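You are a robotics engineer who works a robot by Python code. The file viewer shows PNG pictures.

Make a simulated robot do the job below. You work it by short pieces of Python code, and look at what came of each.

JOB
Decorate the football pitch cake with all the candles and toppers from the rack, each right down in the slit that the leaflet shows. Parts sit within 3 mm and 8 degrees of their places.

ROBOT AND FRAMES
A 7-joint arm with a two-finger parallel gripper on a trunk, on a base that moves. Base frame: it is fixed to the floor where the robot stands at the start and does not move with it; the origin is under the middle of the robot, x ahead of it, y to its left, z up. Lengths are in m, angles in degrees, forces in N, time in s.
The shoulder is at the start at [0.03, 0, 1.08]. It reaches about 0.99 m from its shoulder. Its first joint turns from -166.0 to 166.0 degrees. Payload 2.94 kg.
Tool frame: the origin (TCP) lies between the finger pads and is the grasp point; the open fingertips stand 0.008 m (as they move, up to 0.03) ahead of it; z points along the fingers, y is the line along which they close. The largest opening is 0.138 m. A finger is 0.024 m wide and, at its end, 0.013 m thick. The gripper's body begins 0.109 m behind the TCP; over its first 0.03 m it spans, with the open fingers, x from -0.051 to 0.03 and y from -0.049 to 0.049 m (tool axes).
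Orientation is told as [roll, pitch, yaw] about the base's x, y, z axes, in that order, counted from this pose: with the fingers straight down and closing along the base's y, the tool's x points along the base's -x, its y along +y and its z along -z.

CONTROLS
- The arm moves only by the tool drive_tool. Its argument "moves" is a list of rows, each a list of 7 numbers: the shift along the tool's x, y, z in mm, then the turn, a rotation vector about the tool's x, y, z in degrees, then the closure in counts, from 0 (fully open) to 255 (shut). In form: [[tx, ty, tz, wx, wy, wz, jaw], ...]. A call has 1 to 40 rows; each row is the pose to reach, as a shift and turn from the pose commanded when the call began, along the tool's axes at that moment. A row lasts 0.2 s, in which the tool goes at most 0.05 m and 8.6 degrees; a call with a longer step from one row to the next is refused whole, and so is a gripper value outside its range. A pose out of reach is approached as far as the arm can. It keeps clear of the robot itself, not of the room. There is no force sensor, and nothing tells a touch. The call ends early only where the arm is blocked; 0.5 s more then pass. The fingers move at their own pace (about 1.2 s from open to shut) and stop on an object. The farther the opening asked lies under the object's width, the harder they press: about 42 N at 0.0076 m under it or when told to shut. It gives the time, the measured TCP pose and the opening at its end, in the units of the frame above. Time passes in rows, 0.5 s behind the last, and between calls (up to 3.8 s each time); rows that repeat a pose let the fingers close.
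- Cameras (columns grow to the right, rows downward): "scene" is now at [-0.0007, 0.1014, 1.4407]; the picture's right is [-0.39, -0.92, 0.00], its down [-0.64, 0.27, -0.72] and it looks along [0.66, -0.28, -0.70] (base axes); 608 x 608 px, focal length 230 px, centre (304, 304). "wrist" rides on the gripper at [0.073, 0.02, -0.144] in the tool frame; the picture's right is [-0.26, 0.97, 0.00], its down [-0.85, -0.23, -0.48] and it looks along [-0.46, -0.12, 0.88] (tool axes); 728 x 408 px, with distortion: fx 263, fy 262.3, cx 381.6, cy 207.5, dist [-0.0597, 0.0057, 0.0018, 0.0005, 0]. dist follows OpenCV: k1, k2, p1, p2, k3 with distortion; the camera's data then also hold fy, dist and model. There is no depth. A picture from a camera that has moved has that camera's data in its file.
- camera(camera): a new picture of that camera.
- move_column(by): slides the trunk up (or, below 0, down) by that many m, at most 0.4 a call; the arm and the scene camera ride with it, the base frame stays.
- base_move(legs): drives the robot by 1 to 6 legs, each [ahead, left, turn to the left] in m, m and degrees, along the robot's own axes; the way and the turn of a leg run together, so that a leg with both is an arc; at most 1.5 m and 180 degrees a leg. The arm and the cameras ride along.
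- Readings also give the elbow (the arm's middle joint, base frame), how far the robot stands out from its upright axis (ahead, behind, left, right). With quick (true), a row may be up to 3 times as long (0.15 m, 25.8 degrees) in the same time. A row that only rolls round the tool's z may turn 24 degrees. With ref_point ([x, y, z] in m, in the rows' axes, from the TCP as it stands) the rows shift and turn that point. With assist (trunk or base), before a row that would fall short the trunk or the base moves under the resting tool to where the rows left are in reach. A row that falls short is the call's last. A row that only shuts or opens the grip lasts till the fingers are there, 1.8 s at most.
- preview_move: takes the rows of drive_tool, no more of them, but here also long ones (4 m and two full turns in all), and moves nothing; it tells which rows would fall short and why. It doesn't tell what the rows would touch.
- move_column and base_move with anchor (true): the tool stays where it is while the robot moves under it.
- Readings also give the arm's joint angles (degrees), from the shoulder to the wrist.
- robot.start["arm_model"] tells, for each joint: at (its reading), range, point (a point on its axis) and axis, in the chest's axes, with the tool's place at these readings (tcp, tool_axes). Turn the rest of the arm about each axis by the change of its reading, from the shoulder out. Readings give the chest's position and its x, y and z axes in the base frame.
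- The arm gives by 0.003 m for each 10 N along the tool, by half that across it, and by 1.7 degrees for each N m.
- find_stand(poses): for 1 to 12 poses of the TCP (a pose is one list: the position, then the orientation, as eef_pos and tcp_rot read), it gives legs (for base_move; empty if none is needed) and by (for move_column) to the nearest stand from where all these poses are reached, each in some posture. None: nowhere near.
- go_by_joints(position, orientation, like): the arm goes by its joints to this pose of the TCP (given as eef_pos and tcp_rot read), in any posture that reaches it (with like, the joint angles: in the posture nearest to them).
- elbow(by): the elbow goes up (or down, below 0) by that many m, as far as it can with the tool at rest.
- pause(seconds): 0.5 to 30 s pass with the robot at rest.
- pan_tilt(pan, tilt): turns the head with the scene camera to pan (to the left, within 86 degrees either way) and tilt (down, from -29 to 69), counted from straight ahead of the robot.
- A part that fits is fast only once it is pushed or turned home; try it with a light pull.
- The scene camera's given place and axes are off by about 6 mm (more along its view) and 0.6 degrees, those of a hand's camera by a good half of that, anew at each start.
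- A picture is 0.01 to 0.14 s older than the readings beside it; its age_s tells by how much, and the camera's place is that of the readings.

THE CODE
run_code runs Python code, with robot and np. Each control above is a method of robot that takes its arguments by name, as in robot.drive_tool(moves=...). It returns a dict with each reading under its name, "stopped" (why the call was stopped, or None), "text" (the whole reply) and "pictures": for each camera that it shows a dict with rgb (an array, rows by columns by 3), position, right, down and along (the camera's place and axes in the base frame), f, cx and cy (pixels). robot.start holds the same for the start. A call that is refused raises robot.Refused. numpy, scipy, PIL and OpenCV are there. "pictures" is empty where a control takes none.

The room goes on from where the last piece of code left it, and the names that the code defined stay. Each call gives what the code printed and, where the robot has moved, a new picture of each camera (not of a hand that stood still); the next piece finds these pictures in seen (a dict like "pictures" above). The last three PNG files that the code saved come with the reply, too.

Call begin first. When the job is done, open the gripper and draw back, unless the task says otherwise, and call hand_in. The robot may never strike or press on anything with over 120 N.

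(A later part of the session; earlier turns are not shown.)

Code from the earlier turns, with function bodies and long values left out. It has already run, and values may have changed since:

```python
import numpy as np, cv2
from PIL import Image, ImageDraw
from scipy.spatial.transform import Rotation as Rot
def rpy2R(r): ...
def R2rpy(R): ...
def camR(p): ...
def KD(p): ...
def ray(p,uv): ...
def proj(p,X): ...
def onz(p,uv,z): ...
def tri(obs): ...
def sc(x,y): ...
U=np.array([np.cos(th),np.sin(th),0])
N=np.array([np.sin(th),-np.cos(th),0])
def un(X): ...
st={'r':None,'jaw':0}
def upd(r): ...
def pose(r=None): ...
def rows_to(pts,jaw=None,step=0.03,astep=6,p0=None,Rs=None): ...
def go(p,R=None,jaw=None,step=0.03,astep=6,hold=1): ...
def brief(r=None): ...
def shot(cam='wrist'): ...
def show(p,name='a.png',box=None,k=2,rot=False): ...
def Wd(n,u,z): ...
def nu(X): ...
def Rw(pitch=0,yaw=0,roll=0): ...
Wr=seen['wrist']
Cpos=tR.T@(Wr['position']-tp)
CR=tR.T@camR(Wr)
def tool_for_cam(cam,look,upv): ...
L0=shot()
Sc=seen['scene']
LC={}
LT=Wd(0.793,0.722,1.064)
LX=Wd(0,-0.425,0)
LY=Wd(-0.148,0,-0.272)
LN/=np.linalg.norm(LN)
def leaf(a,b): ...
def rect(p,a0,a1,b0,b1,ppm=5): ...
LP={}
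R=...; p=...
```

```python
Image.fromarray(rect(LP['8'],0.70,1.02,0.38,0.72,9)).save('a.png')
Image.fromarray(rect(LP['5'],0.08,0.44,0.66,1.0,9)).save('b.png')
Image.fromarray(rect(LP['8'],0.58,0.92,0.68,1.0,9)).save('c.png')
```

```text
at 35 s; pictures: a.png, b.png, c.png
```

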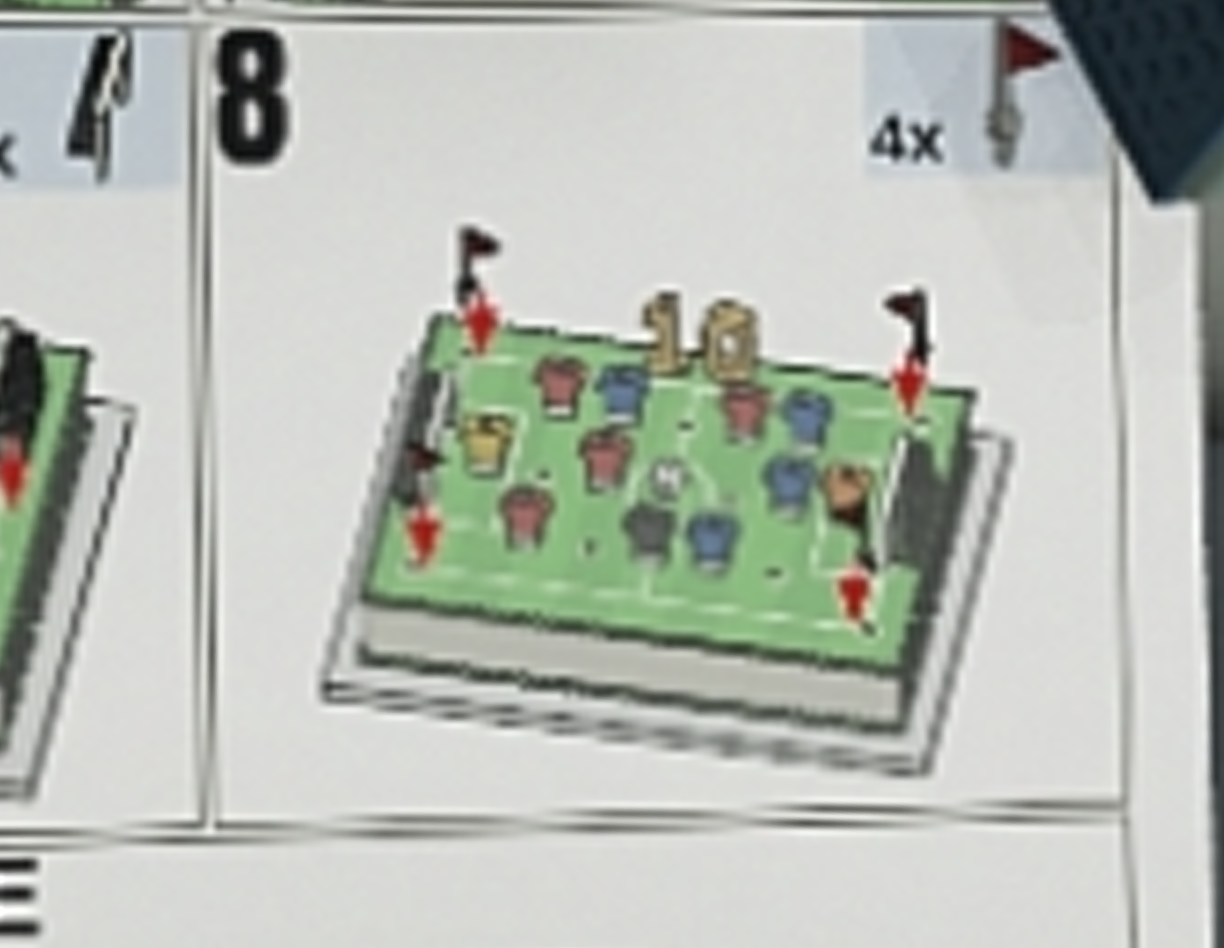

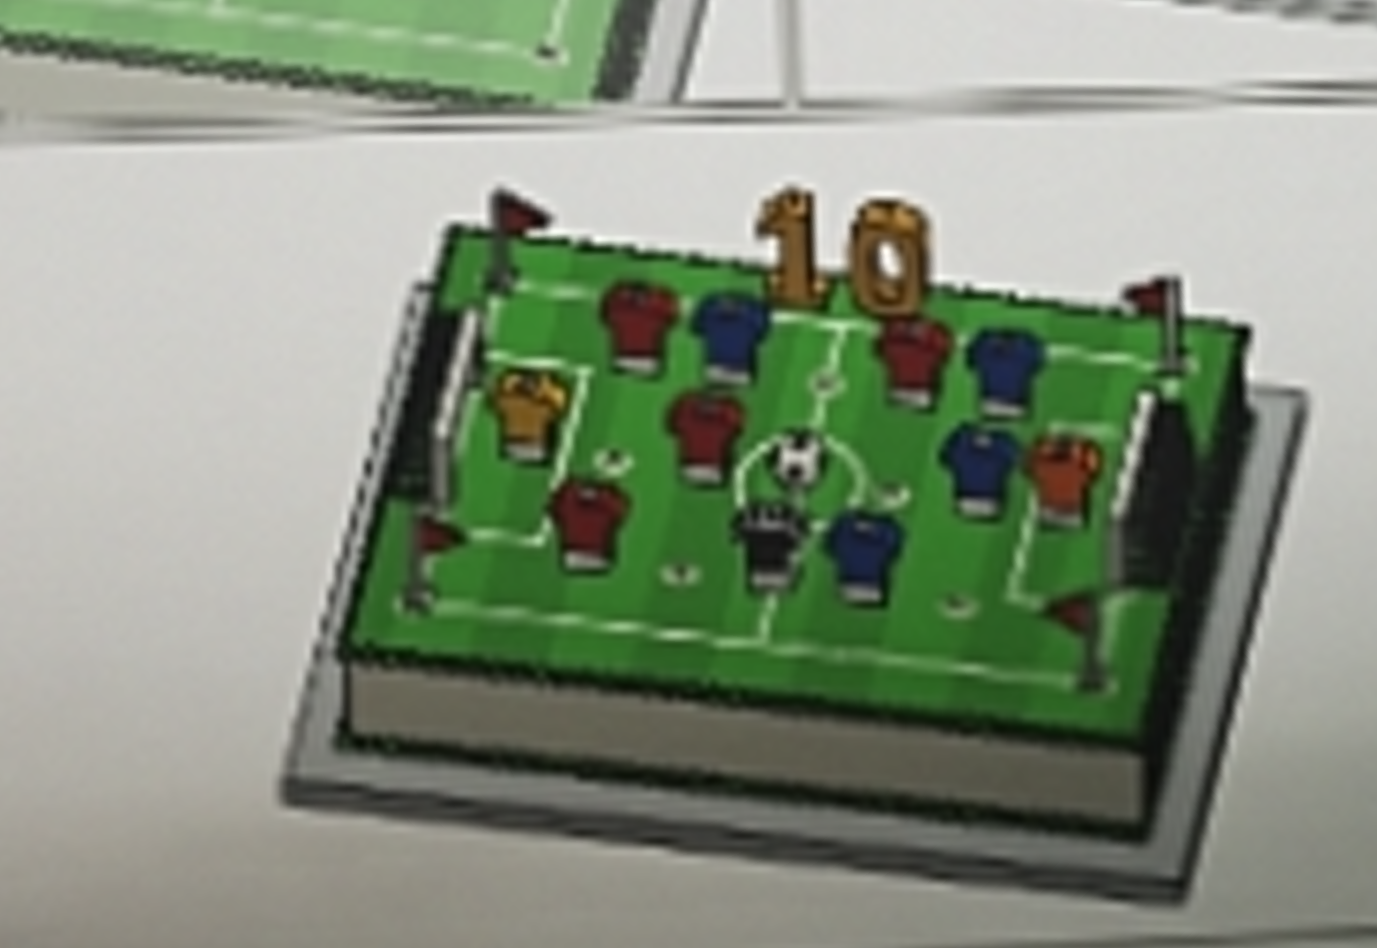

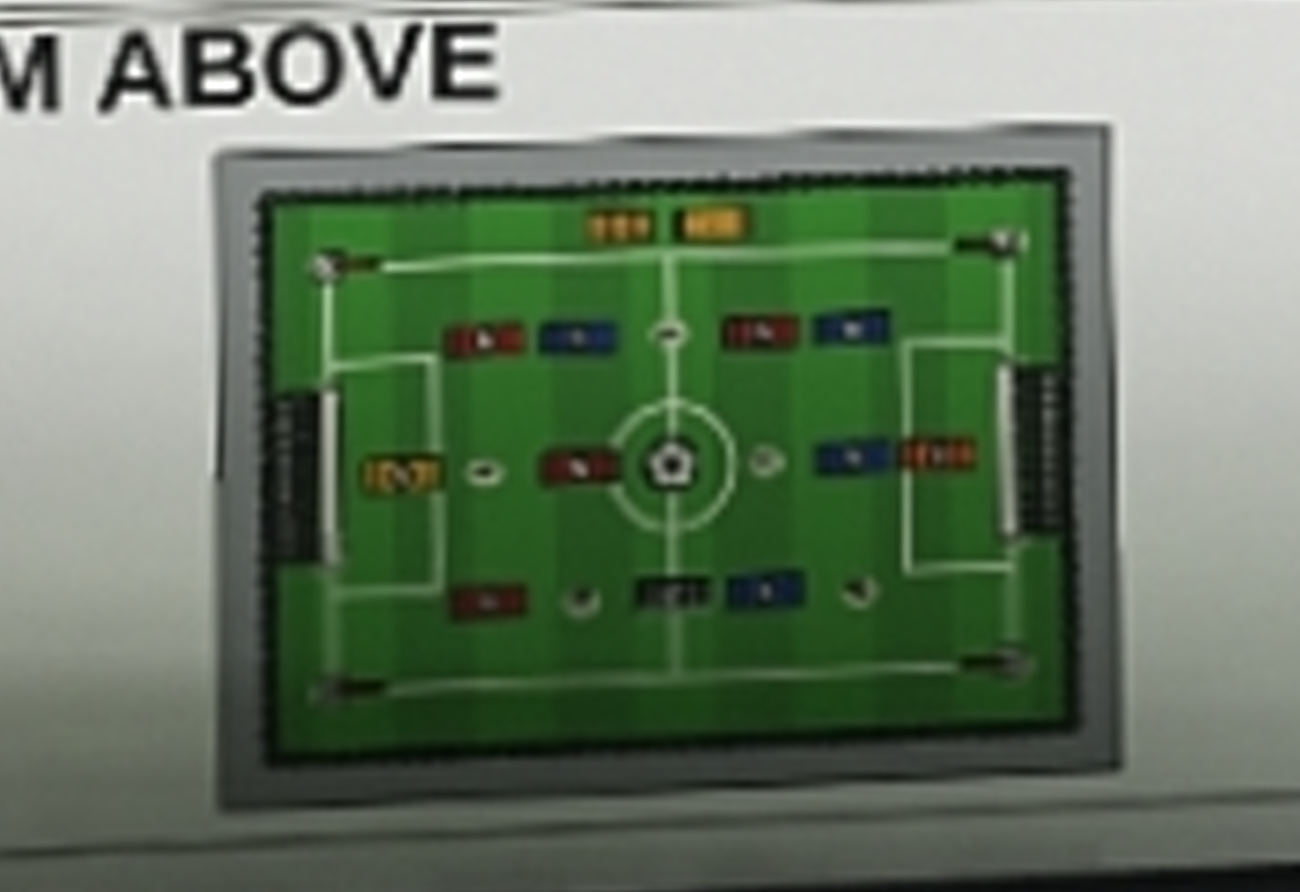

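```python
go(Wd(0.58,0.62,1.03),Rw(-15,10))
RK={}
for key,(cam,look) in {'f1':(Wd(0.33,0.70,1.04),Wd(0.57,0.70,0.86)),'f2':(Wd(0.33,0.85,1.04),Wd(0.57,0.85,0.86)),'t2':(Wd(0.47,0.84,1.10),Wd(0.56,0.84,0.82)),'t1':(Wd(0.47,0.70,1.10),Wd(0.56,0.70,0.82))}.items():
    p,R=tool_for_cam(cam,look,N);print(nu(p),R2rpy(R))
    go(p,R);RK[key]=shot();brief()
show(RK['f1'],'a.png',box=(200,20,660,290),k=3.3,rot=True);show(RK['f2'],'b.png',box=(120,20,580,290),k=3.3,rot=True);show(RK['t2'],'c.png',box=(120,20,580,290),k=3.3,rot=True);
```

```text
[0.4583 0.6987 0.9401] [ -6.8935 -23.8349 -37.3531]
38.4 [0.8399, 0.0394, 0.9378] [-6.9, -23.6, -37.3] 0.1381 [-73.2, 6.1, -38.1, 136.0, -29.2, 21.5, 46.0]
[0.4583 0.8487 0.9401] [ -6.8935 -23.8349 -37.3531]
40.0 [0.9527, 0.1284, 0.9392] [-7.0, -23.5, -37.4] 0.1381 [-77.8, 19.9, -28.2, 117.7, -19.6, 30.8, 52.5]
[0.517  0.8387 0.9444] [  2.8485  10.1682 -38.568 ]
41.6 [0.9833, 0.0716, 0.9453] [3.0, 9.9, -38.5] 0.1381 [-42.5, 37.6, -12.6, 80.8, 14.0, 71.6, 10.8]
[0.517  0.6987 0.9444] [  2.8485  10.1682 -38.568 ]
43.2 [0.8702, -0.0103, 0.945] [2.8, 10.2, -38.7] 0.1381 [-32.4, 28.4, -14.9, 96.7, 11.4, 66.2, -2.4]
at 43 s; pictures: scene, wrist, a.png, b.png, c.png
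```

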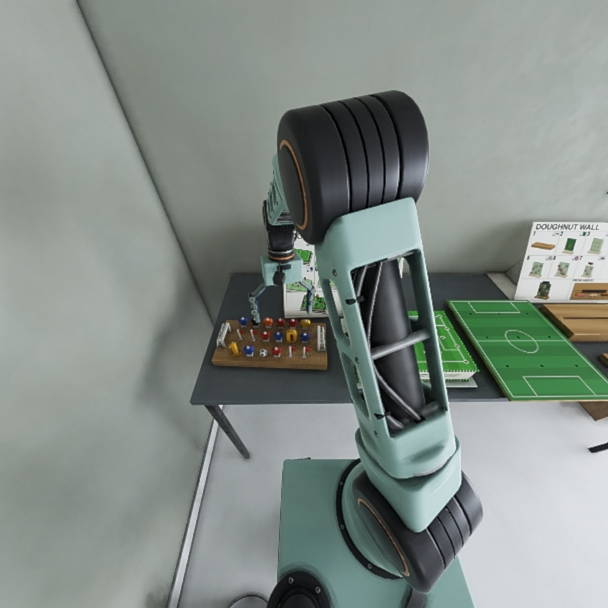

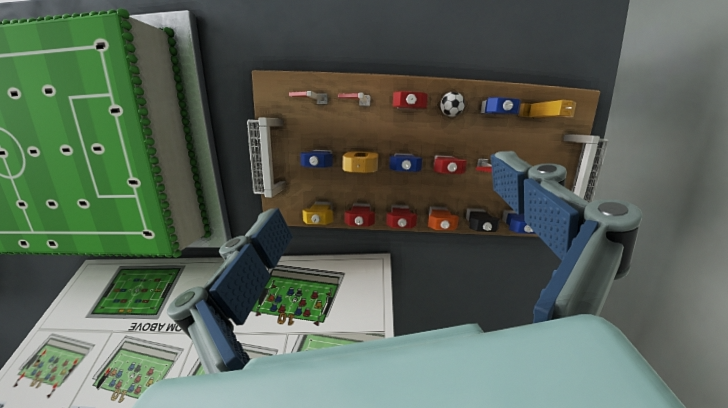

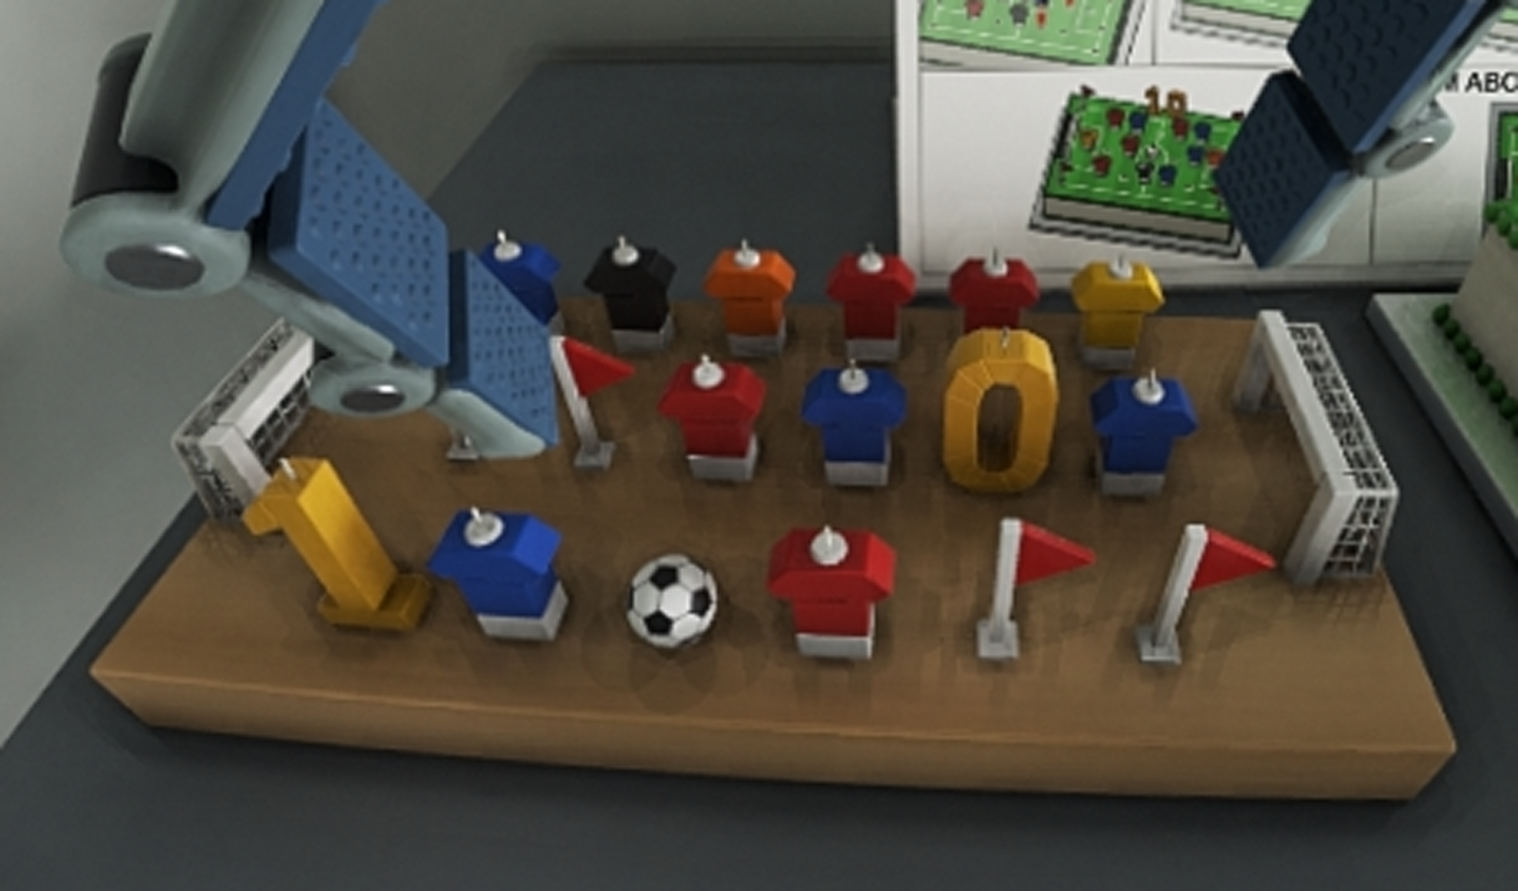

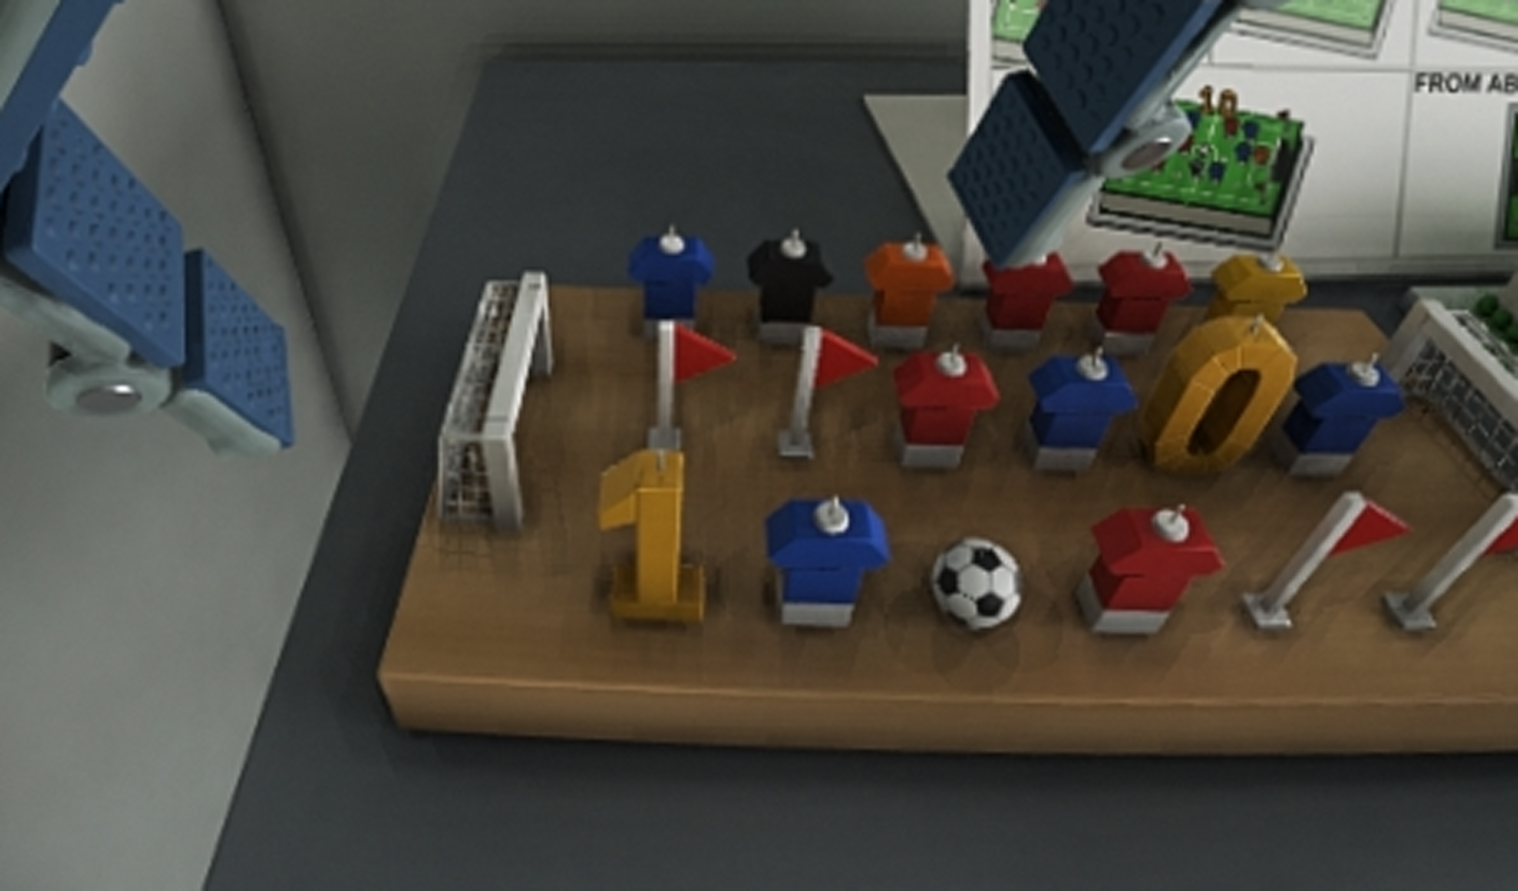

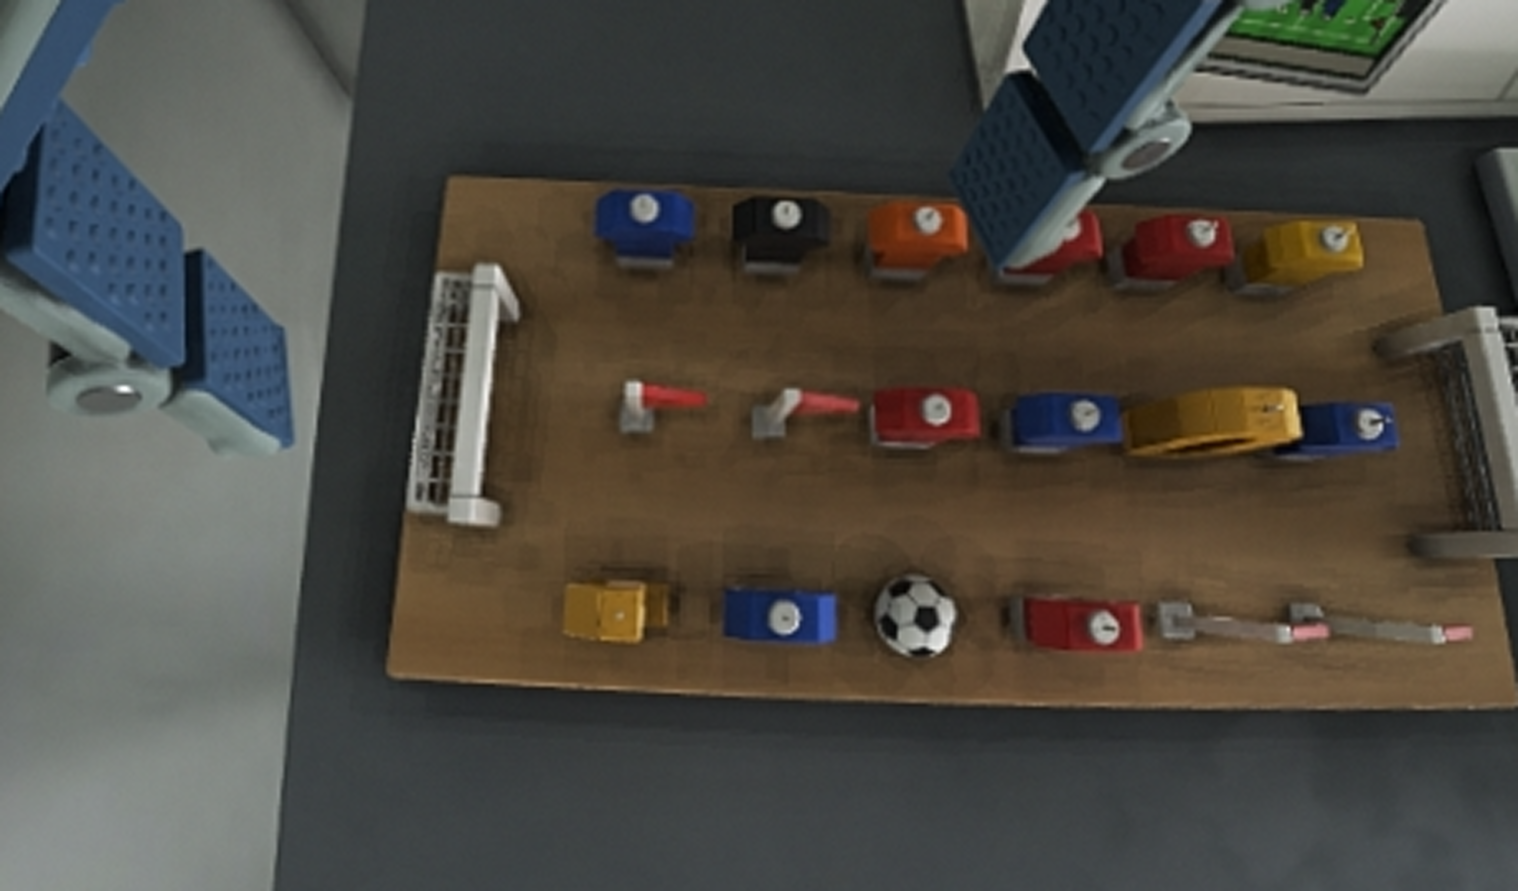

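```python
CAL=[]
go(Wd(0.50,0.50,1.0),Rw(0,0))
views=[(0.52,0.33,0.97,0,0,0),(0.55,0.40,0.90,0,0,0),(0.55,0.25,0.90,0,0,0),(0.50,0.33,0.93,15,0,0),(0.47,0.33,0.92,-15,0,0),
(0.50,0.36,0.95,0,45,0),(0.50,0.38,0.97,0,90,0),(0.50,0.43,0.89,0,90,0),(0.56,0.33,0.89,0,90,0),(0.45,0.33,0.89,0,90,0),(0.50,0.25,0.89,0,90,0),(0.50,0.36,0.92,15,90,0),(0.50,0.36,0.93,0,90,15),(0.50,0.36,0.93,0,90,-15)]
for n,u,z,pi,ya,ro in views:
    go(Wd(n,u,z),Rw(pi,ya,ro),hold=3);p=shot();CAL.append(p)
    print((nu(p['tp'])-[n,u,z])*1000,np.round(Rot.from_matrix(Rw(pi,ya,ro).T@p['tR']).as_rotvec(degrees=True),2),p['q'],st['r']['chest position'])
show(CAL[0],'a.png',k=2);show(CAL[8],'b.png',k=2);
```

```text
[-2.3882 -1.3913  0.6   ] [-0.2 -0.1 -0.1] [-1.2, 22.1, -31.1, 104.2, 13.6, 57.3, -35.7] [0.4581, 0.2505, 1.0793]
[-0.1396  0.4449 -3.    ] [ 0.4  0.2 -0. ] [-7.3, 29.3, -26.6, 106.8, 16.7, 47.8, -28.0] [0.4581, 0.2504, 1.0793]
[-0.4466  0.7983 -0.9   ] [-0.1 -0.3 -0.1] [11.2, 36.5, -26.6, 94.0, 19.5, 54.0, -45.2] [0.458, 0.2504, 1.0783]
[ 1.8178 -0.6985  0.5   ] [0.07 0.4  0.1 ] [-1.8, 34.1, -31.4, 95.8, 10.7, 68.5, -32.4] [0.4581, 0.2504, 1.0792]
[-0.2701  0.6785  1.    ] [ 0.03 -0.3   0.1 ] [7.2, 12.3, -26.5, 128.3, 27.8, 30.6, -55.6] [0.458, 0.2505, 1.0792]
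[-0.2485 -0.8092 -0.2   ] [-0.3  0.1  0.1] [3.5, 18.5, -20.8, 111.1, 8.2, 52.2, -73.6] [0.458, 0.2505, 1.0792]
[-0.3107  0.5928  1.2   ] [ 0.2 -0.1 -0.1] [8.0, 14.7, -12.3, 111.5, 4.0, 54.0, -112.5] [0.458, 0.2504, 1.0792]
[-0.6511 -2.1262 -2.    ] [ 0.1  0.1 -0.1] [1.8, 21.1, -12.1, 118.7, 6.6, 40.7, -108.4] [0.4581, 0.2504, 1.0791]
[ 1.9119  3.6993 -1.1   ] [ 0.1  0.1 -0.1] [12.5, 32.0, -11.5, 100.4, 8.2, 48.4, -118.0] [0.458, 0.2505, 1.0791]
[ 0.032  -1.9753  1.3   ] [ 0.1  0.1 -0.1] [17.3, 19.5, -12.4, 120.9, 6.5, 40.1, -124.1] [0.458, 0.2505, 1.0791]
[ 0.4347  0.3068 -1.8   ] [-0.1 -0.3  0.2] [22.6, 30.4, -13.7, 103.7, 9.4, 47.4, -130.8] [0.458, 0.2504, 1.0791]
[-1.1842  0.1151  2.6   ] [0.02 0.3  0.29] [-6.4, 19.1, -21.1, 117.8, -12.2, 41.3, -94.5] [0.4581, 0.2505, 1.0791]
[-0.2569 -0.3093 -0.7   ] [-0.3  -0.06 -0.53] [5.3, 29.9, -16.9, 98.7, 3.1, 67.0, -113.4] [0.4584, 0.2499, 1.0791]
[ 1.9018  0.9675 -1.3   ] [-0.    0.27  0.24] [13.4, 11.9, -12.5, 125.4, 17.7, 30.4, -129.6] [0.4584, 0.25, 1.0791]
at 69 s; pictures: scene, wrist, a.png, b.png
```

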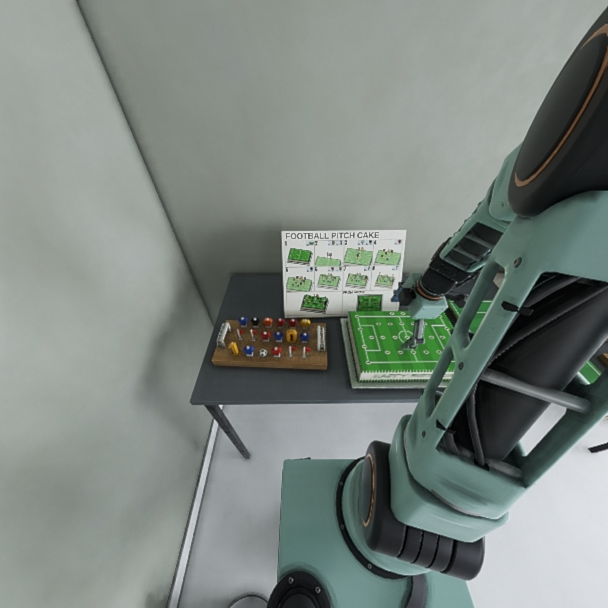

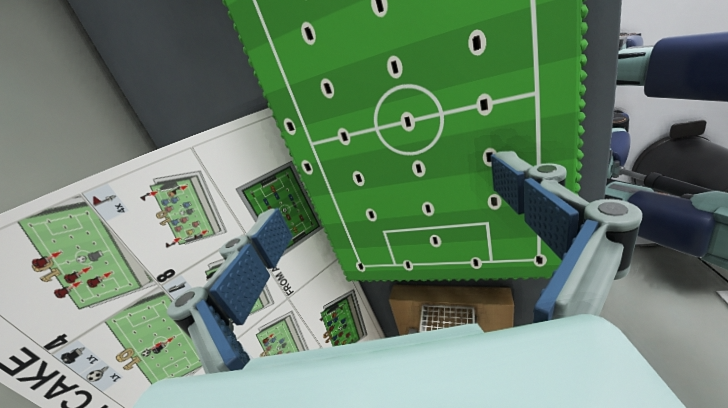

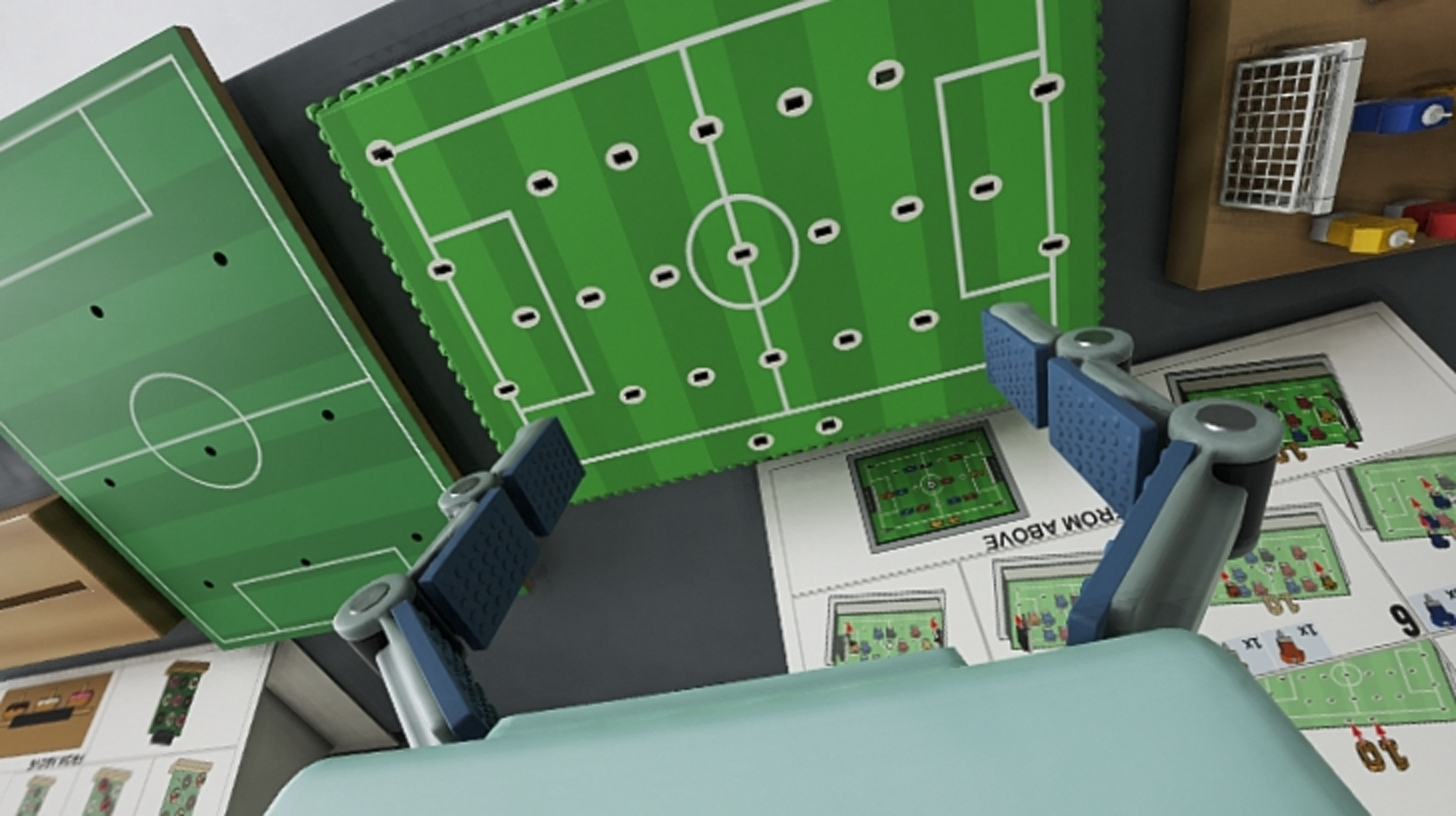

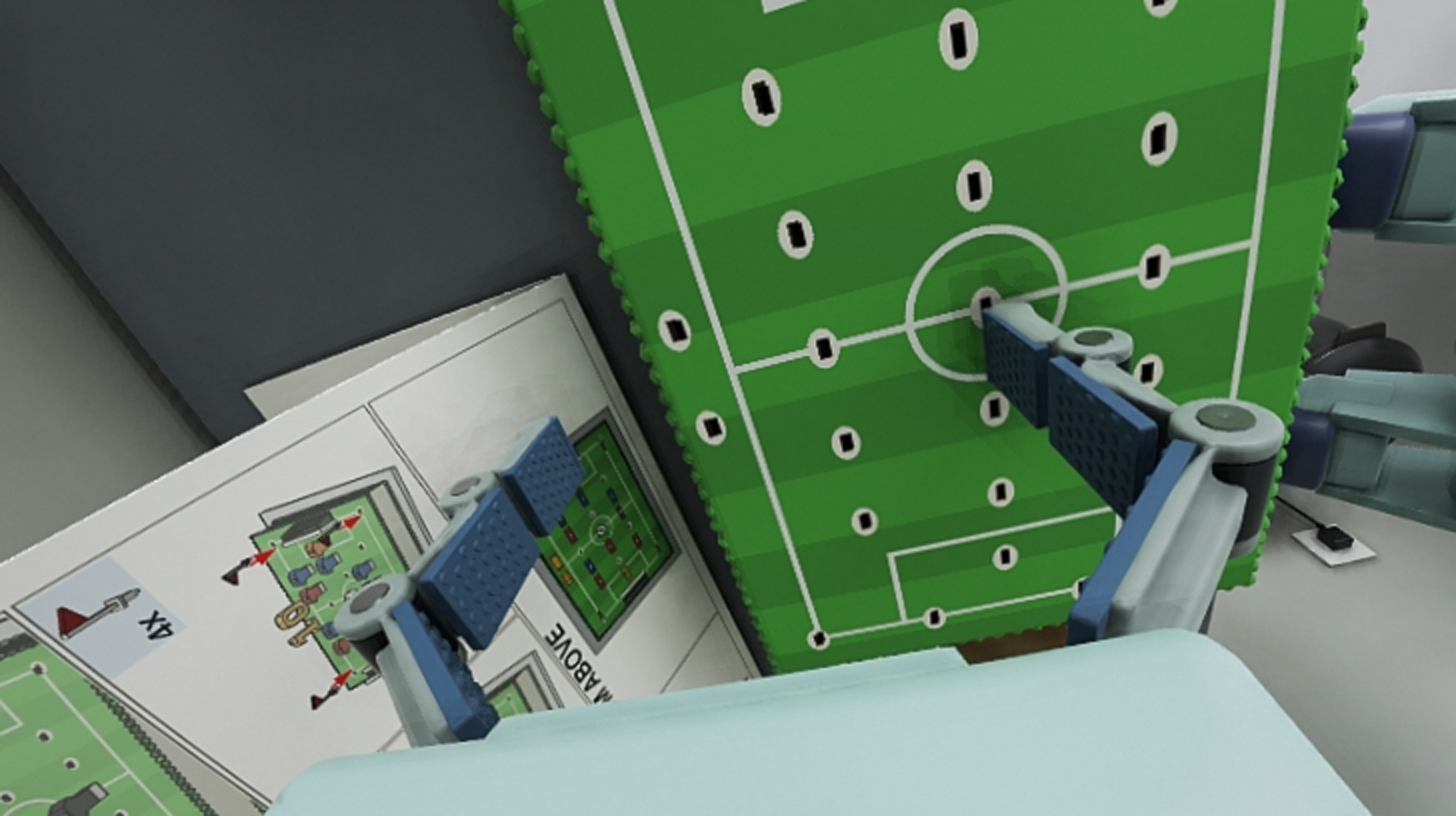

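```python
go(Wd(0.50,0.33,0.96),Rw(0,0),astep=8)
views=[(0.50,0.30,0.95,0,-45,0),(0.50,0.28,0.96,0,-90,0),(0.50,0.22,0.89,0,-90,0),(0.55,0.30,0.89,0,-90,0),(0.45,0.30,0.89,0,-90,0),(0.50,0.40,0.89,0,-90,0)]
for n,u,z,pi,ya,ro in views:
    go(Wd(n,u,z),Rw(pi,ya,ro),hold=3);p=shot();CAL.append(p)
    print((nu(p['tp'])-[n,u,z])*1000,np.round(Rot.from_matrix(Rw(pi,ya,ro).T@p['tR']).as_rotvec(degrees=True),2),p['q'],st['r']['chest position'])
for p in CAL[::3]:
    print(p['tR'].T@(p['position']-p['tp']),Rot.from_matrix(CR.T@p['tR'].T@camR(p)).as_rotvec(degrees=True))
for uv in [(742,253),(822,231),(985,187),(706,129),(772,357),(828,425),(761,441),(381,153),(441,269),(506,389),(1045,88),(1052,244),(526,317)]:
    print(uv,nu(onz(CAL[0],np.array(uv)/2-.25,0.84)))
print(nu(tri([(CAL[0],(371,126.3)),(CAL[13],(407.5,121))])[0]))
```

```text
[-0.4509  1.4391  0.4   ] [-0.2  0.3 -0.1] [-5.8, 26.1, -42.4, 106.1, 21.2, 56.2, -1.2] [0.4584, 0.2499, 1.0794]
[-0.2043 -0.2198 -1.3   ] [ 0.1 -0.4 -0.3] [-10.0, 29.9, -52.1, 103.5, 26.7, 59.7, 37.2] [0.4585, 0.25, 1.0794]
[ 1.1021 -2.0266  3.5   ] [-0.4  0.2  0.2] [2.8, 40.1, -46.4, 99.6, 34.9, 55.6, 27.0] [0.4579, 0.2504, 1.0797]
[-0.1728 -0.3901 -2.3   ] [0.3 0.1 0.2] [-7.6, 40.5, -45.6, 99.4, 34.2, 55.3, 38.5] [0.4579, 0.2504, 1.0797]
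[-0.7986  1.4669 -0.8   ] [-0.2  0.1 -0.1] [-10.2, 29.2, -49.9, 118.6, 31.5, 46.0, 30.8] [0.4578, 0.2504, 1.0794]
[ 0.8644  0.9756 -0.8   ] [ 0.1 -0.2 -0.1] [-25.6, 30.6, -50.3, 117.0, 32.0, 47.0, 46.0] [0.4579, 0.2504, 1.0797]
[ 0.0724  0.0193 -0.1426] [-0.0029  0.0812 -0.0711]
[ 0.07    0.0195 -0.1435] [-0.1679  0.1154 -0.084 ]
[ 0.073   0.0192 -0.1444] [ 0.0578  0.0209 -0.0808]
[ 0.0743  0.0195 -0.1424] [-0.2217  0.0197  0.0545]
[ 0.073   0.0192 -0.1442] [-0.0659  0.0962  0.0659]
[ 0.0717  0.0203 -0.1451] [-0.1159  0.2114 -0.1552]
[ 0.0726  0.0202 -0.1437] [-0.0528 -0.0143 -0.0515]
(742, 253) [0.494  0.3237 0.84  ]
(822, 231) [0.4939 0.3653 0.84  ]
(985, 187) [0.4934 0.447  0.84  ]
(706, 129) [0.4348 0.3234 0.84  ]
(772, 357) [0.5532 0.324  0.84  ]
(828, 425) [0.6042 0.3452 0.84  ]
(761, 441) [0.6045 0.3036 0.84  ]
(381, 153) [0.3998 0.1693 0.84  ]
(441, 269) [0.4586 0.1692 0.84  ]
(506, 389) [0.5315 0.1697 0.84  ]
(1045, 88) [0.4567 0.4781 0.84  ]
(1052, 244) [0.5296 0.4788 0.84  ]
(526, 317) [0.4951 0.2012 0.84  ]
[0.4882 0.3266 0.8709]
at 83 s; pictures: scene, wrist
```

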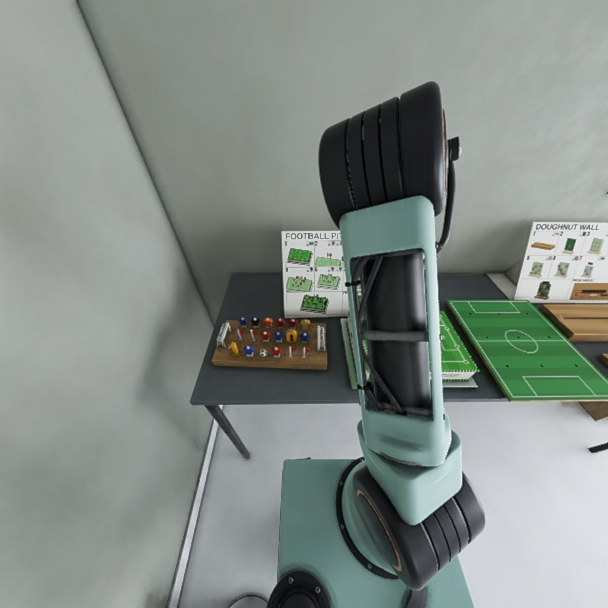

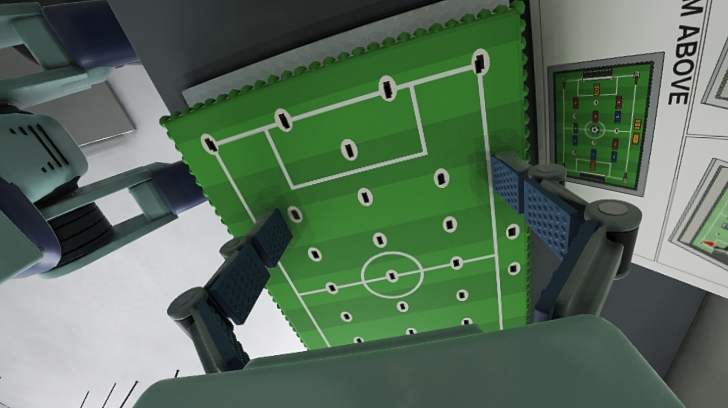

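```python
go(Wd(0.50,0.40,0.97),Rw(0,-90))
from scipy.optimize import least_squares
from scipy import ndimage as ndi
z0=0.871
c0=nu(onz(CAL[0],np.array((742,253))/2-.25,z0))
for uv in [(742,253),(822,231),(985,187),(706,129),(772,357),(828,425),(761,441),(381,153),(441,269),(506,389),(1045,88),(1052,244),(526,317)]:
    print(uv,nu(onz(CAL[0],np.array(uv)/2-.25,z0))-c0)
print(c0)
def topview(p,c,half=(0.015,0.015),ppm=8,z=None):
    # rows: -n (far at top), cols: -u (left at left)
    hn,hu=half
    a,b=np.meshgrid(np.arange(-hu,hu+1e-9,1e-3/ppm),np.arange(-hn,hn+1e-9,1e-3/ppm))
    X=Wd(*c)-a.reshape(-1,1)*U-b.reshape(-1,1)*N
    uv=proj(p,X).reshape(*a.shape,2).astype(np.float32)
    return cv2.remap(p['rgb'],uv[...,0],uv[...,1],cv2.INTER_CUBIC)
Image.fromarray(np.vstack([np.hstack([topview(CAL[i],c0,(0.12,0.17),2) for i in ii]) for ii in ((0,6),(13,15))])).save('a.png')
```

```text
(742, 253) [0. 0. 0.]
(822, 231) [-0.0001  0.0369  0.    ]
(985, 187) [-0.0006  0.1093  0.    ]
(706, 129) [-0.0525 -0.0003  0.    ]
(772, 357) [0.0525 0.0002 0.    ]
(828, 425) [0.0977 0.0191 0.    ]
(761, 441) [ 0.098  -0.0178  0.    ]
(381, 153) [-0.0835 -0.1368  0.    ]
(441, 269) [-0.0314 -0.1369  0.    ]
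(506, 389) [ 0.0332 -0.1365  0.    ]
(1045, 88) [-0.0331  0.1369  0.    ]
(1052, 244) [0.0315 0.1375 0.    ]
(526, 317) [ 0.001  -0.1086  0.    ]
[0.4884 0.3264 0.871 ]
at 84 s; pictures: scene, wrist, a.png
```

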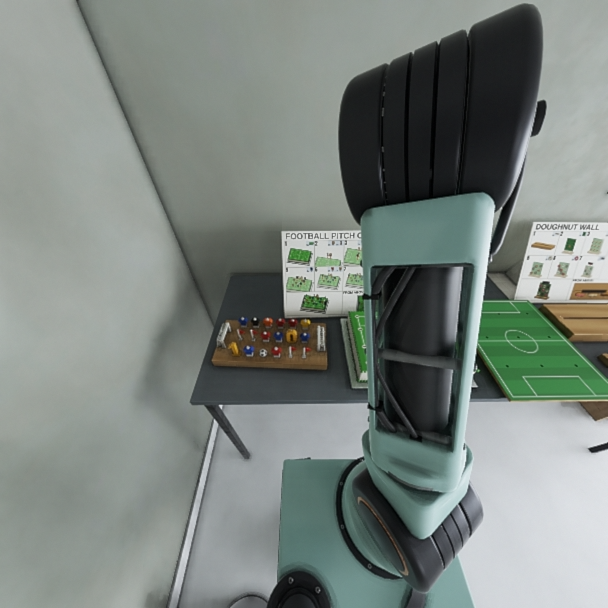

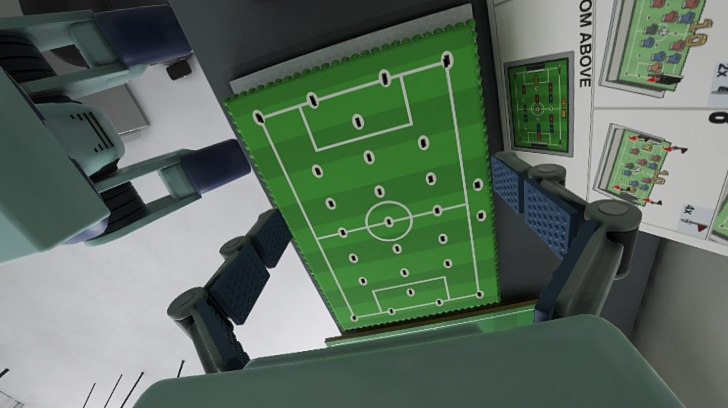

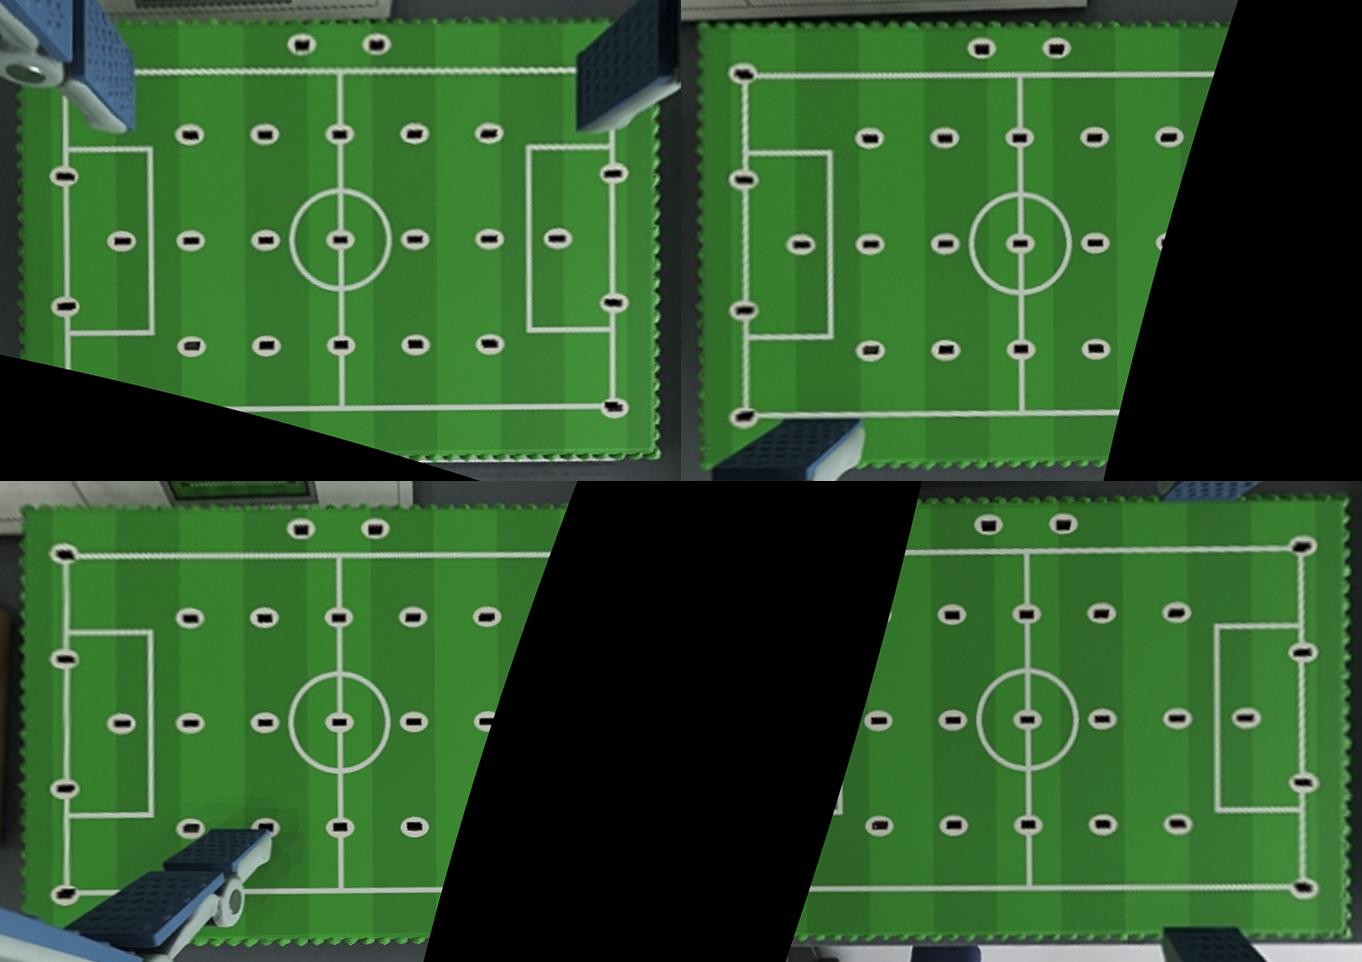

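```python
H={}
for r_,dn in (('b',0.0525),('m',0),('f',-0.0525)):
    for c in range(-2,3): H[f'{r_}{c}']=(dn,-c*0.0373)
H['m-3']=(0,0.109);H['m3']=(0,-0.109);H['one']=(0.098,0.0186);H['zero']=(0.098,-0.0186)
for s,nm in ((1,'L'),(-1,'R')):
    H['cb'+nm]=(0.085,s*0.137);H['cf'+nm]=(-0.085,s*0.137);H['gb'+nm]=(0.0325,s*0.137);H['gf'+nm]=(-0.0325,s*0.137)
HN=list(H)
HP={k:c0+np.array([*v,0]) for k,v in H.items()}
def find_slit(p,c,search=0.006,ppm=6):
    uv=proj(p,Wd(*c))
    if not(10<uv[0]<718 and 10<uv[1]<398): return None
    hf=0.016
    im=topview(p,c,(hf,hf),ppm).astype(float);g=im[...,0]*.5+im[...,2]*.5
    yy,xx=np.mgrid[:g.shape[0],:g.shape[1]];cy=cx=(g.shape[0]-1)/2
    t=np.mgrid[-8*ppm:8*ppm+1,-10*ppm:10*ppm+1]/ppm
    T=np.where((t[0]/5.)**2+(t[1]/7.)**2<1,200,50.);T[(abs(t[0])<2)&(abs(t[1])<4)]=10
    T=ndi.gaussian_filter(T,ppm*.5)
    m=cv2.matchTemplate(g.astype(np.float32),T.astype(np.float32),cv2.TM_CCOEFF_NORMED)
    j,i=np.unravel_index(m.argmax(),m.shape)
    if m.max()<0.66: return None
    y0=j+8*ppm;x0=i+10*ppm
    for it in range(3):
        e=((yy-y0)/ppm/3.7)**2+((xx-x0)/ppm/5.9)**2
        ring=(e>0.85)&(e<1.1);wv=np.percentile(g[ring],75)
        if wv<90: return None
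        w=np.clip((0.8*wv-g)/(0.4*wv),0,1)*(e<1)
        if w.sum()<10: return None
        y0=(w*yy).sum()/w.sum();x0=(w*xx).sum()/w.sum()
    ang=np.arctan2(yy-y0,xx-x0)
    sect=[g[ring&(abs(np.angle(np.exp(1j*(ang-a))))<0.4)].mean() for a in np.arange(8)*np.pi/4]
    if min(sect)<0.6*wv: return None
    cc=np.array(c)+np.array([-(y0-cy),-(x0-cx),0])/ppm*1e-3
    return proj(p,Wd(*cc)),w.sum()/ppm**2
OBS=[]
for i,p in enumerate(CAL):
    k0=len(OBS)
    for j,k in enumerate(HN):
        f=find_slit(p,HP[k])
        if f is not None: OBS.append((i,j,*f[0],f[1]))
    print(i,len(OBS)-k0,end='; ')
OBS=np.array(OBS);print(np.median(OBS[:,4]))
def corr(p,x,src='cam'):
    q=dict(p)
    if src=='cam': Rc=camR(p);pc=np.array(p['position'])
    else: Rc=p['tR']@CR;pc=p['tp']+p['tR']@Cpos
    q['position']=pc+Rc@x[:3];R2=Rc@Rot.from_rotvec(x[3:6]).as_matrix()
    q['right'],q['down'],q['along']=R2.T
    return q
def res(x,src,ret=False):
    P=x[6:].reshape(-1,3);out=[]
    for i,p in enumerate(CAL):
        o=OBS[OBS[:,0]==i];q=corr(p,x,src)
        X=P[o[:,1].astype(int)];X=X[:,:1]*N+X[:,1:2]*U+X[:,2:]*[0,0,1]
        out.append(proj(q,X)-o[:,2:4])
    return out if ret else np.concatenate(out).ravel()
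x0=np.r_[np.zeros(6),np.array([HP[k] for k in HN]).ravel()]
for src in ('tcp','cam'):
    s=least_squares(res,x0,args=(src,),loss='soft_l1',f_scale=0.5,x_scale=1e-3)
    print(src,np.sqrt(np.mean(s.fun**2)),s.x[:3]*1000,np.degrees(s.x[3:6]))
    print([np.round(o.mean(0),2).tolist() for o in res(s.x,src,True)])
    print([np.round(o.std(0),2).tolist() for o in res(s.x,src,True)])
for k,X in zip(HN,s.x[6:].reshape(-1,3)): print(k,X)
```

```text
0 24; 1 22; 2 18; 3 24; 4 23; 5 24; 6 20; 7 14; 8 17; 9 21; 10 20; 11 22; 12 20; 13 19; 14 20; 15 20; 16 12; 17 20; 18 17; 19 19; 31.98918643040238
tcp 0.7783575400281489 [-2.1506  0.5981 -2.2664] [ 0.1151 -0.0787 -0.2636]
[[0.11, -0.13], [1.29, 0.25], [-0.22, 0.2], [-0.13, 0.84], [-0.35, 1.07], [0.2, 0.82], [-0.57, -1.13], [0.44, 1.08], [0.2, 0.59], [0.39, -1.08], [1.03, -0.18], [0.04, -0.99], [-0.42, -0.41], [0.17, -0.31], [0.62, -0.1], [0.78, 0.42], [-0.91, -1.9], [-1.29, -0.37], [-0.89, -0.69], [-0.48, 0.51]]
[[0.23, 0.19], [0.36, 0.14], [0.2, 0.15], [0.18, 0.23], [0.37, 0.38], [0.26, 0.18], [0.15, 0.27], [0.71, 0.67], [0.33, 0.22], [0.33, 0.6], [0.4, 0.2], [0.12, 0.19], [0.1, 0.17], [0.25, 0.5], [0.22, 0.23], [0.36, 0.34], [0.27, 0.29], [0.73, 0.7], [0.25, 0.26], [0.37, 0.34]]
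cam 0.7935435941543797 [-0.0463  1.3417 -3.2868] [ 0.2086 -0.4103 -0.1645]
[[0.84, 1.72], [0.41, -0.44], [-0.02, -0.46], [-0.49, -0.78], [-0.52, 0.24], [0.29, -1.19], [-0.37, -0.11], [1.37, -0.83], [-0.13, -0.09], [0.37, 1.05], [-0.24, 0.67], [-0.27, 0.71], [-0.74, 0.17], [-0.51, -0.25], [-1.33, -0.33], [1.04, -0.44], [-1.17, 1.83], [1.08, 0.99], [0.45, -0.04], [-0.07, -0.18]]
[[0.18, 0.35], [0.24, 0.31], [0.2, 0.2], [0.16, 0.23], [0.43, 0.33], [0.16, 0.23], [0.26, 0.18], [0.42, 0.45], [0.14, 0.39], [0.28, 0.32], [0.29, 0.3], [0.42, 0.39], [0.26, 0.21], [0.23, 0.45], [0.34, 0.27], [0.2, 0.21], [0.32, 0.22], [0.22, 0.29], [0.17, 0.1], [0.16, 0.23]]
b-2 [0.5411 0.4    0.8742]
b-1 [0.5412 0.3627 0.874 ]
b0 [0.5414 0.3255 0.8739]
b1 [0.5417 0.288  0.8738]
b2 [0.5419 0.2506 0.8737]
m-2 [0.4885 0.3997 0.8741]
m-1 [0.4886 0.3624 0.8739]
m0 [0.4889 0.3252 0.8737]
m1 [0.489  0.2876 0.8737]
m2 [0.4893 0.2501 0.8735]
f-2 [0.4356 0.3995 0.8738]
f-1 [0.4359 0.3621 0.8738]
f0 [0.4361 0.3248 0.8737]
f1 [0.4363 0.2873 0.8735]
f2 [0.4367 0.2496 0.8732]
m-3 [0.4883 0.4339 0.8741]
m3 [0.4896 0.2156 0.8732]
one [0.5857 0.3443 0.874 ]
zero [0.5861 0.3069 0.8737]
cbL [0.5731 0.4625 0.8744]
cfL [0.4032 0.4618 0.8737]
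gbL [0.5205 0.4622 0.8744]
gfL [0.4556 0.4622 0.8736]
cbR [0.5752 0.1878 0.8729]
cfR [0.4042 0.187  0.8733]
gbR [0.522  0.1875 0.8733]
gfR [0.457  0.1871 0.8732]
at 84 s; pictures: none, as the robot has not moved
```

```python
XC=s.x[:6].copy();HP={k:X.copy() for k,X in zip(HN,s.x[6:].reshape(-1,3))}
open('h3.py','w').write('''
LOG=[]
def resync():
    st['cp'],st['cR']=pose()
def drive(pts,jaw=None,step=0.03,astep=6,hold=1):
    """pts: list of (pos,R) in base frame; tracked commanded pose"""
    if jaw is not None: st['jaw']=jaw
    rows=rows_to(pts,None,step,astep,st['cp'],st['cR'])
    rows+= [rows[-1]]*hold
    p0,Rs=st['cp'],st['cR']
    poses=[(p0+Rs@np.array(r[:3])/1000,Rs@Rot.from_rotvec(r[3:6],degrees=True).as_matrix()) for r in rows]
    while poses:
        ch,poses=poses[:40],poses[40:]
        p0,Rs=st['cp'],st['cR']
        rr=[[*map(float,Rs.T@(p-p0)*1000),*map(float,Rot.from_matrix(Rs.T@R).as_rotvec(degrees=True)),float(st['jaw'])] for p,R in ch]
        r=upd(robot.drive_tool(moves=rr))
        st['cp'],st['cR']=ch[-1]
        if r['stopped']:
            print(r['text']);resync();raise RuntimeError('stopped')
    LOG.append((st['cp'].copy(),st['cR'].copy(),*pose(r)))
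    return r
def go(p,R=None,jaw=None,step=0.03,astep=6,hold=1):
    return drive([(np.array(p,float),st['cR'] if R is None else R)],jaw,step,astep,hold)
def grip(j,n=1):
    st['jaw']=j
    return upd(robot.drive_tool(moves=[[0,0,0,0,0,0,float(j)]]*n))
def shot(cam='wrist'):
    r=robot.camera(camera=cam);p=dict(r['pictures'][cam]);rr=st['r']
    p['tp'],p['tR']=pose(rr);p['q']=rr['joint angles'];p['open']=rr['opening'];p['cp']=st['cp'].copy();p['cR']=st['cR'].copy()
    return p
''')
exec(open('h3.py').read());resync()
go(Wd(0.49,0.36,0.99),Rw(0,0),astep=8)
go(Wd(0.49,0.36,0.99),Rw(0,90),astep=8)
FG={}
for j in (150,180,200,220,235,255):
    r=grip(j,2);FG[j]=shot();print(j,r['opening'],r['eef_pos'])
Image.fromarray(np.vstack([np.hstack([show(FG[j],None,box=(270,130,490,350),k=2.3) for j in jj]) for jj in ((150,180,200),(220,235,255))])).save('a.png')
```

```text
150 0.0565 [0.5794, -0.1838, 0.9876]
180 0.0406 [0.5795, -0.1838, 0.9876]
200 0.0297 [0.5795, -0.1838, 0.9876]
220 0.0185 [0.5795, -0.1838, 0.9876]
235 0.0104 [0.5795, -0.1838, 0.9876]
255 0.0001 [0.5795, -0.1838, 0.9876]
at 95 s; pictures: scene, wrist, a.png
```

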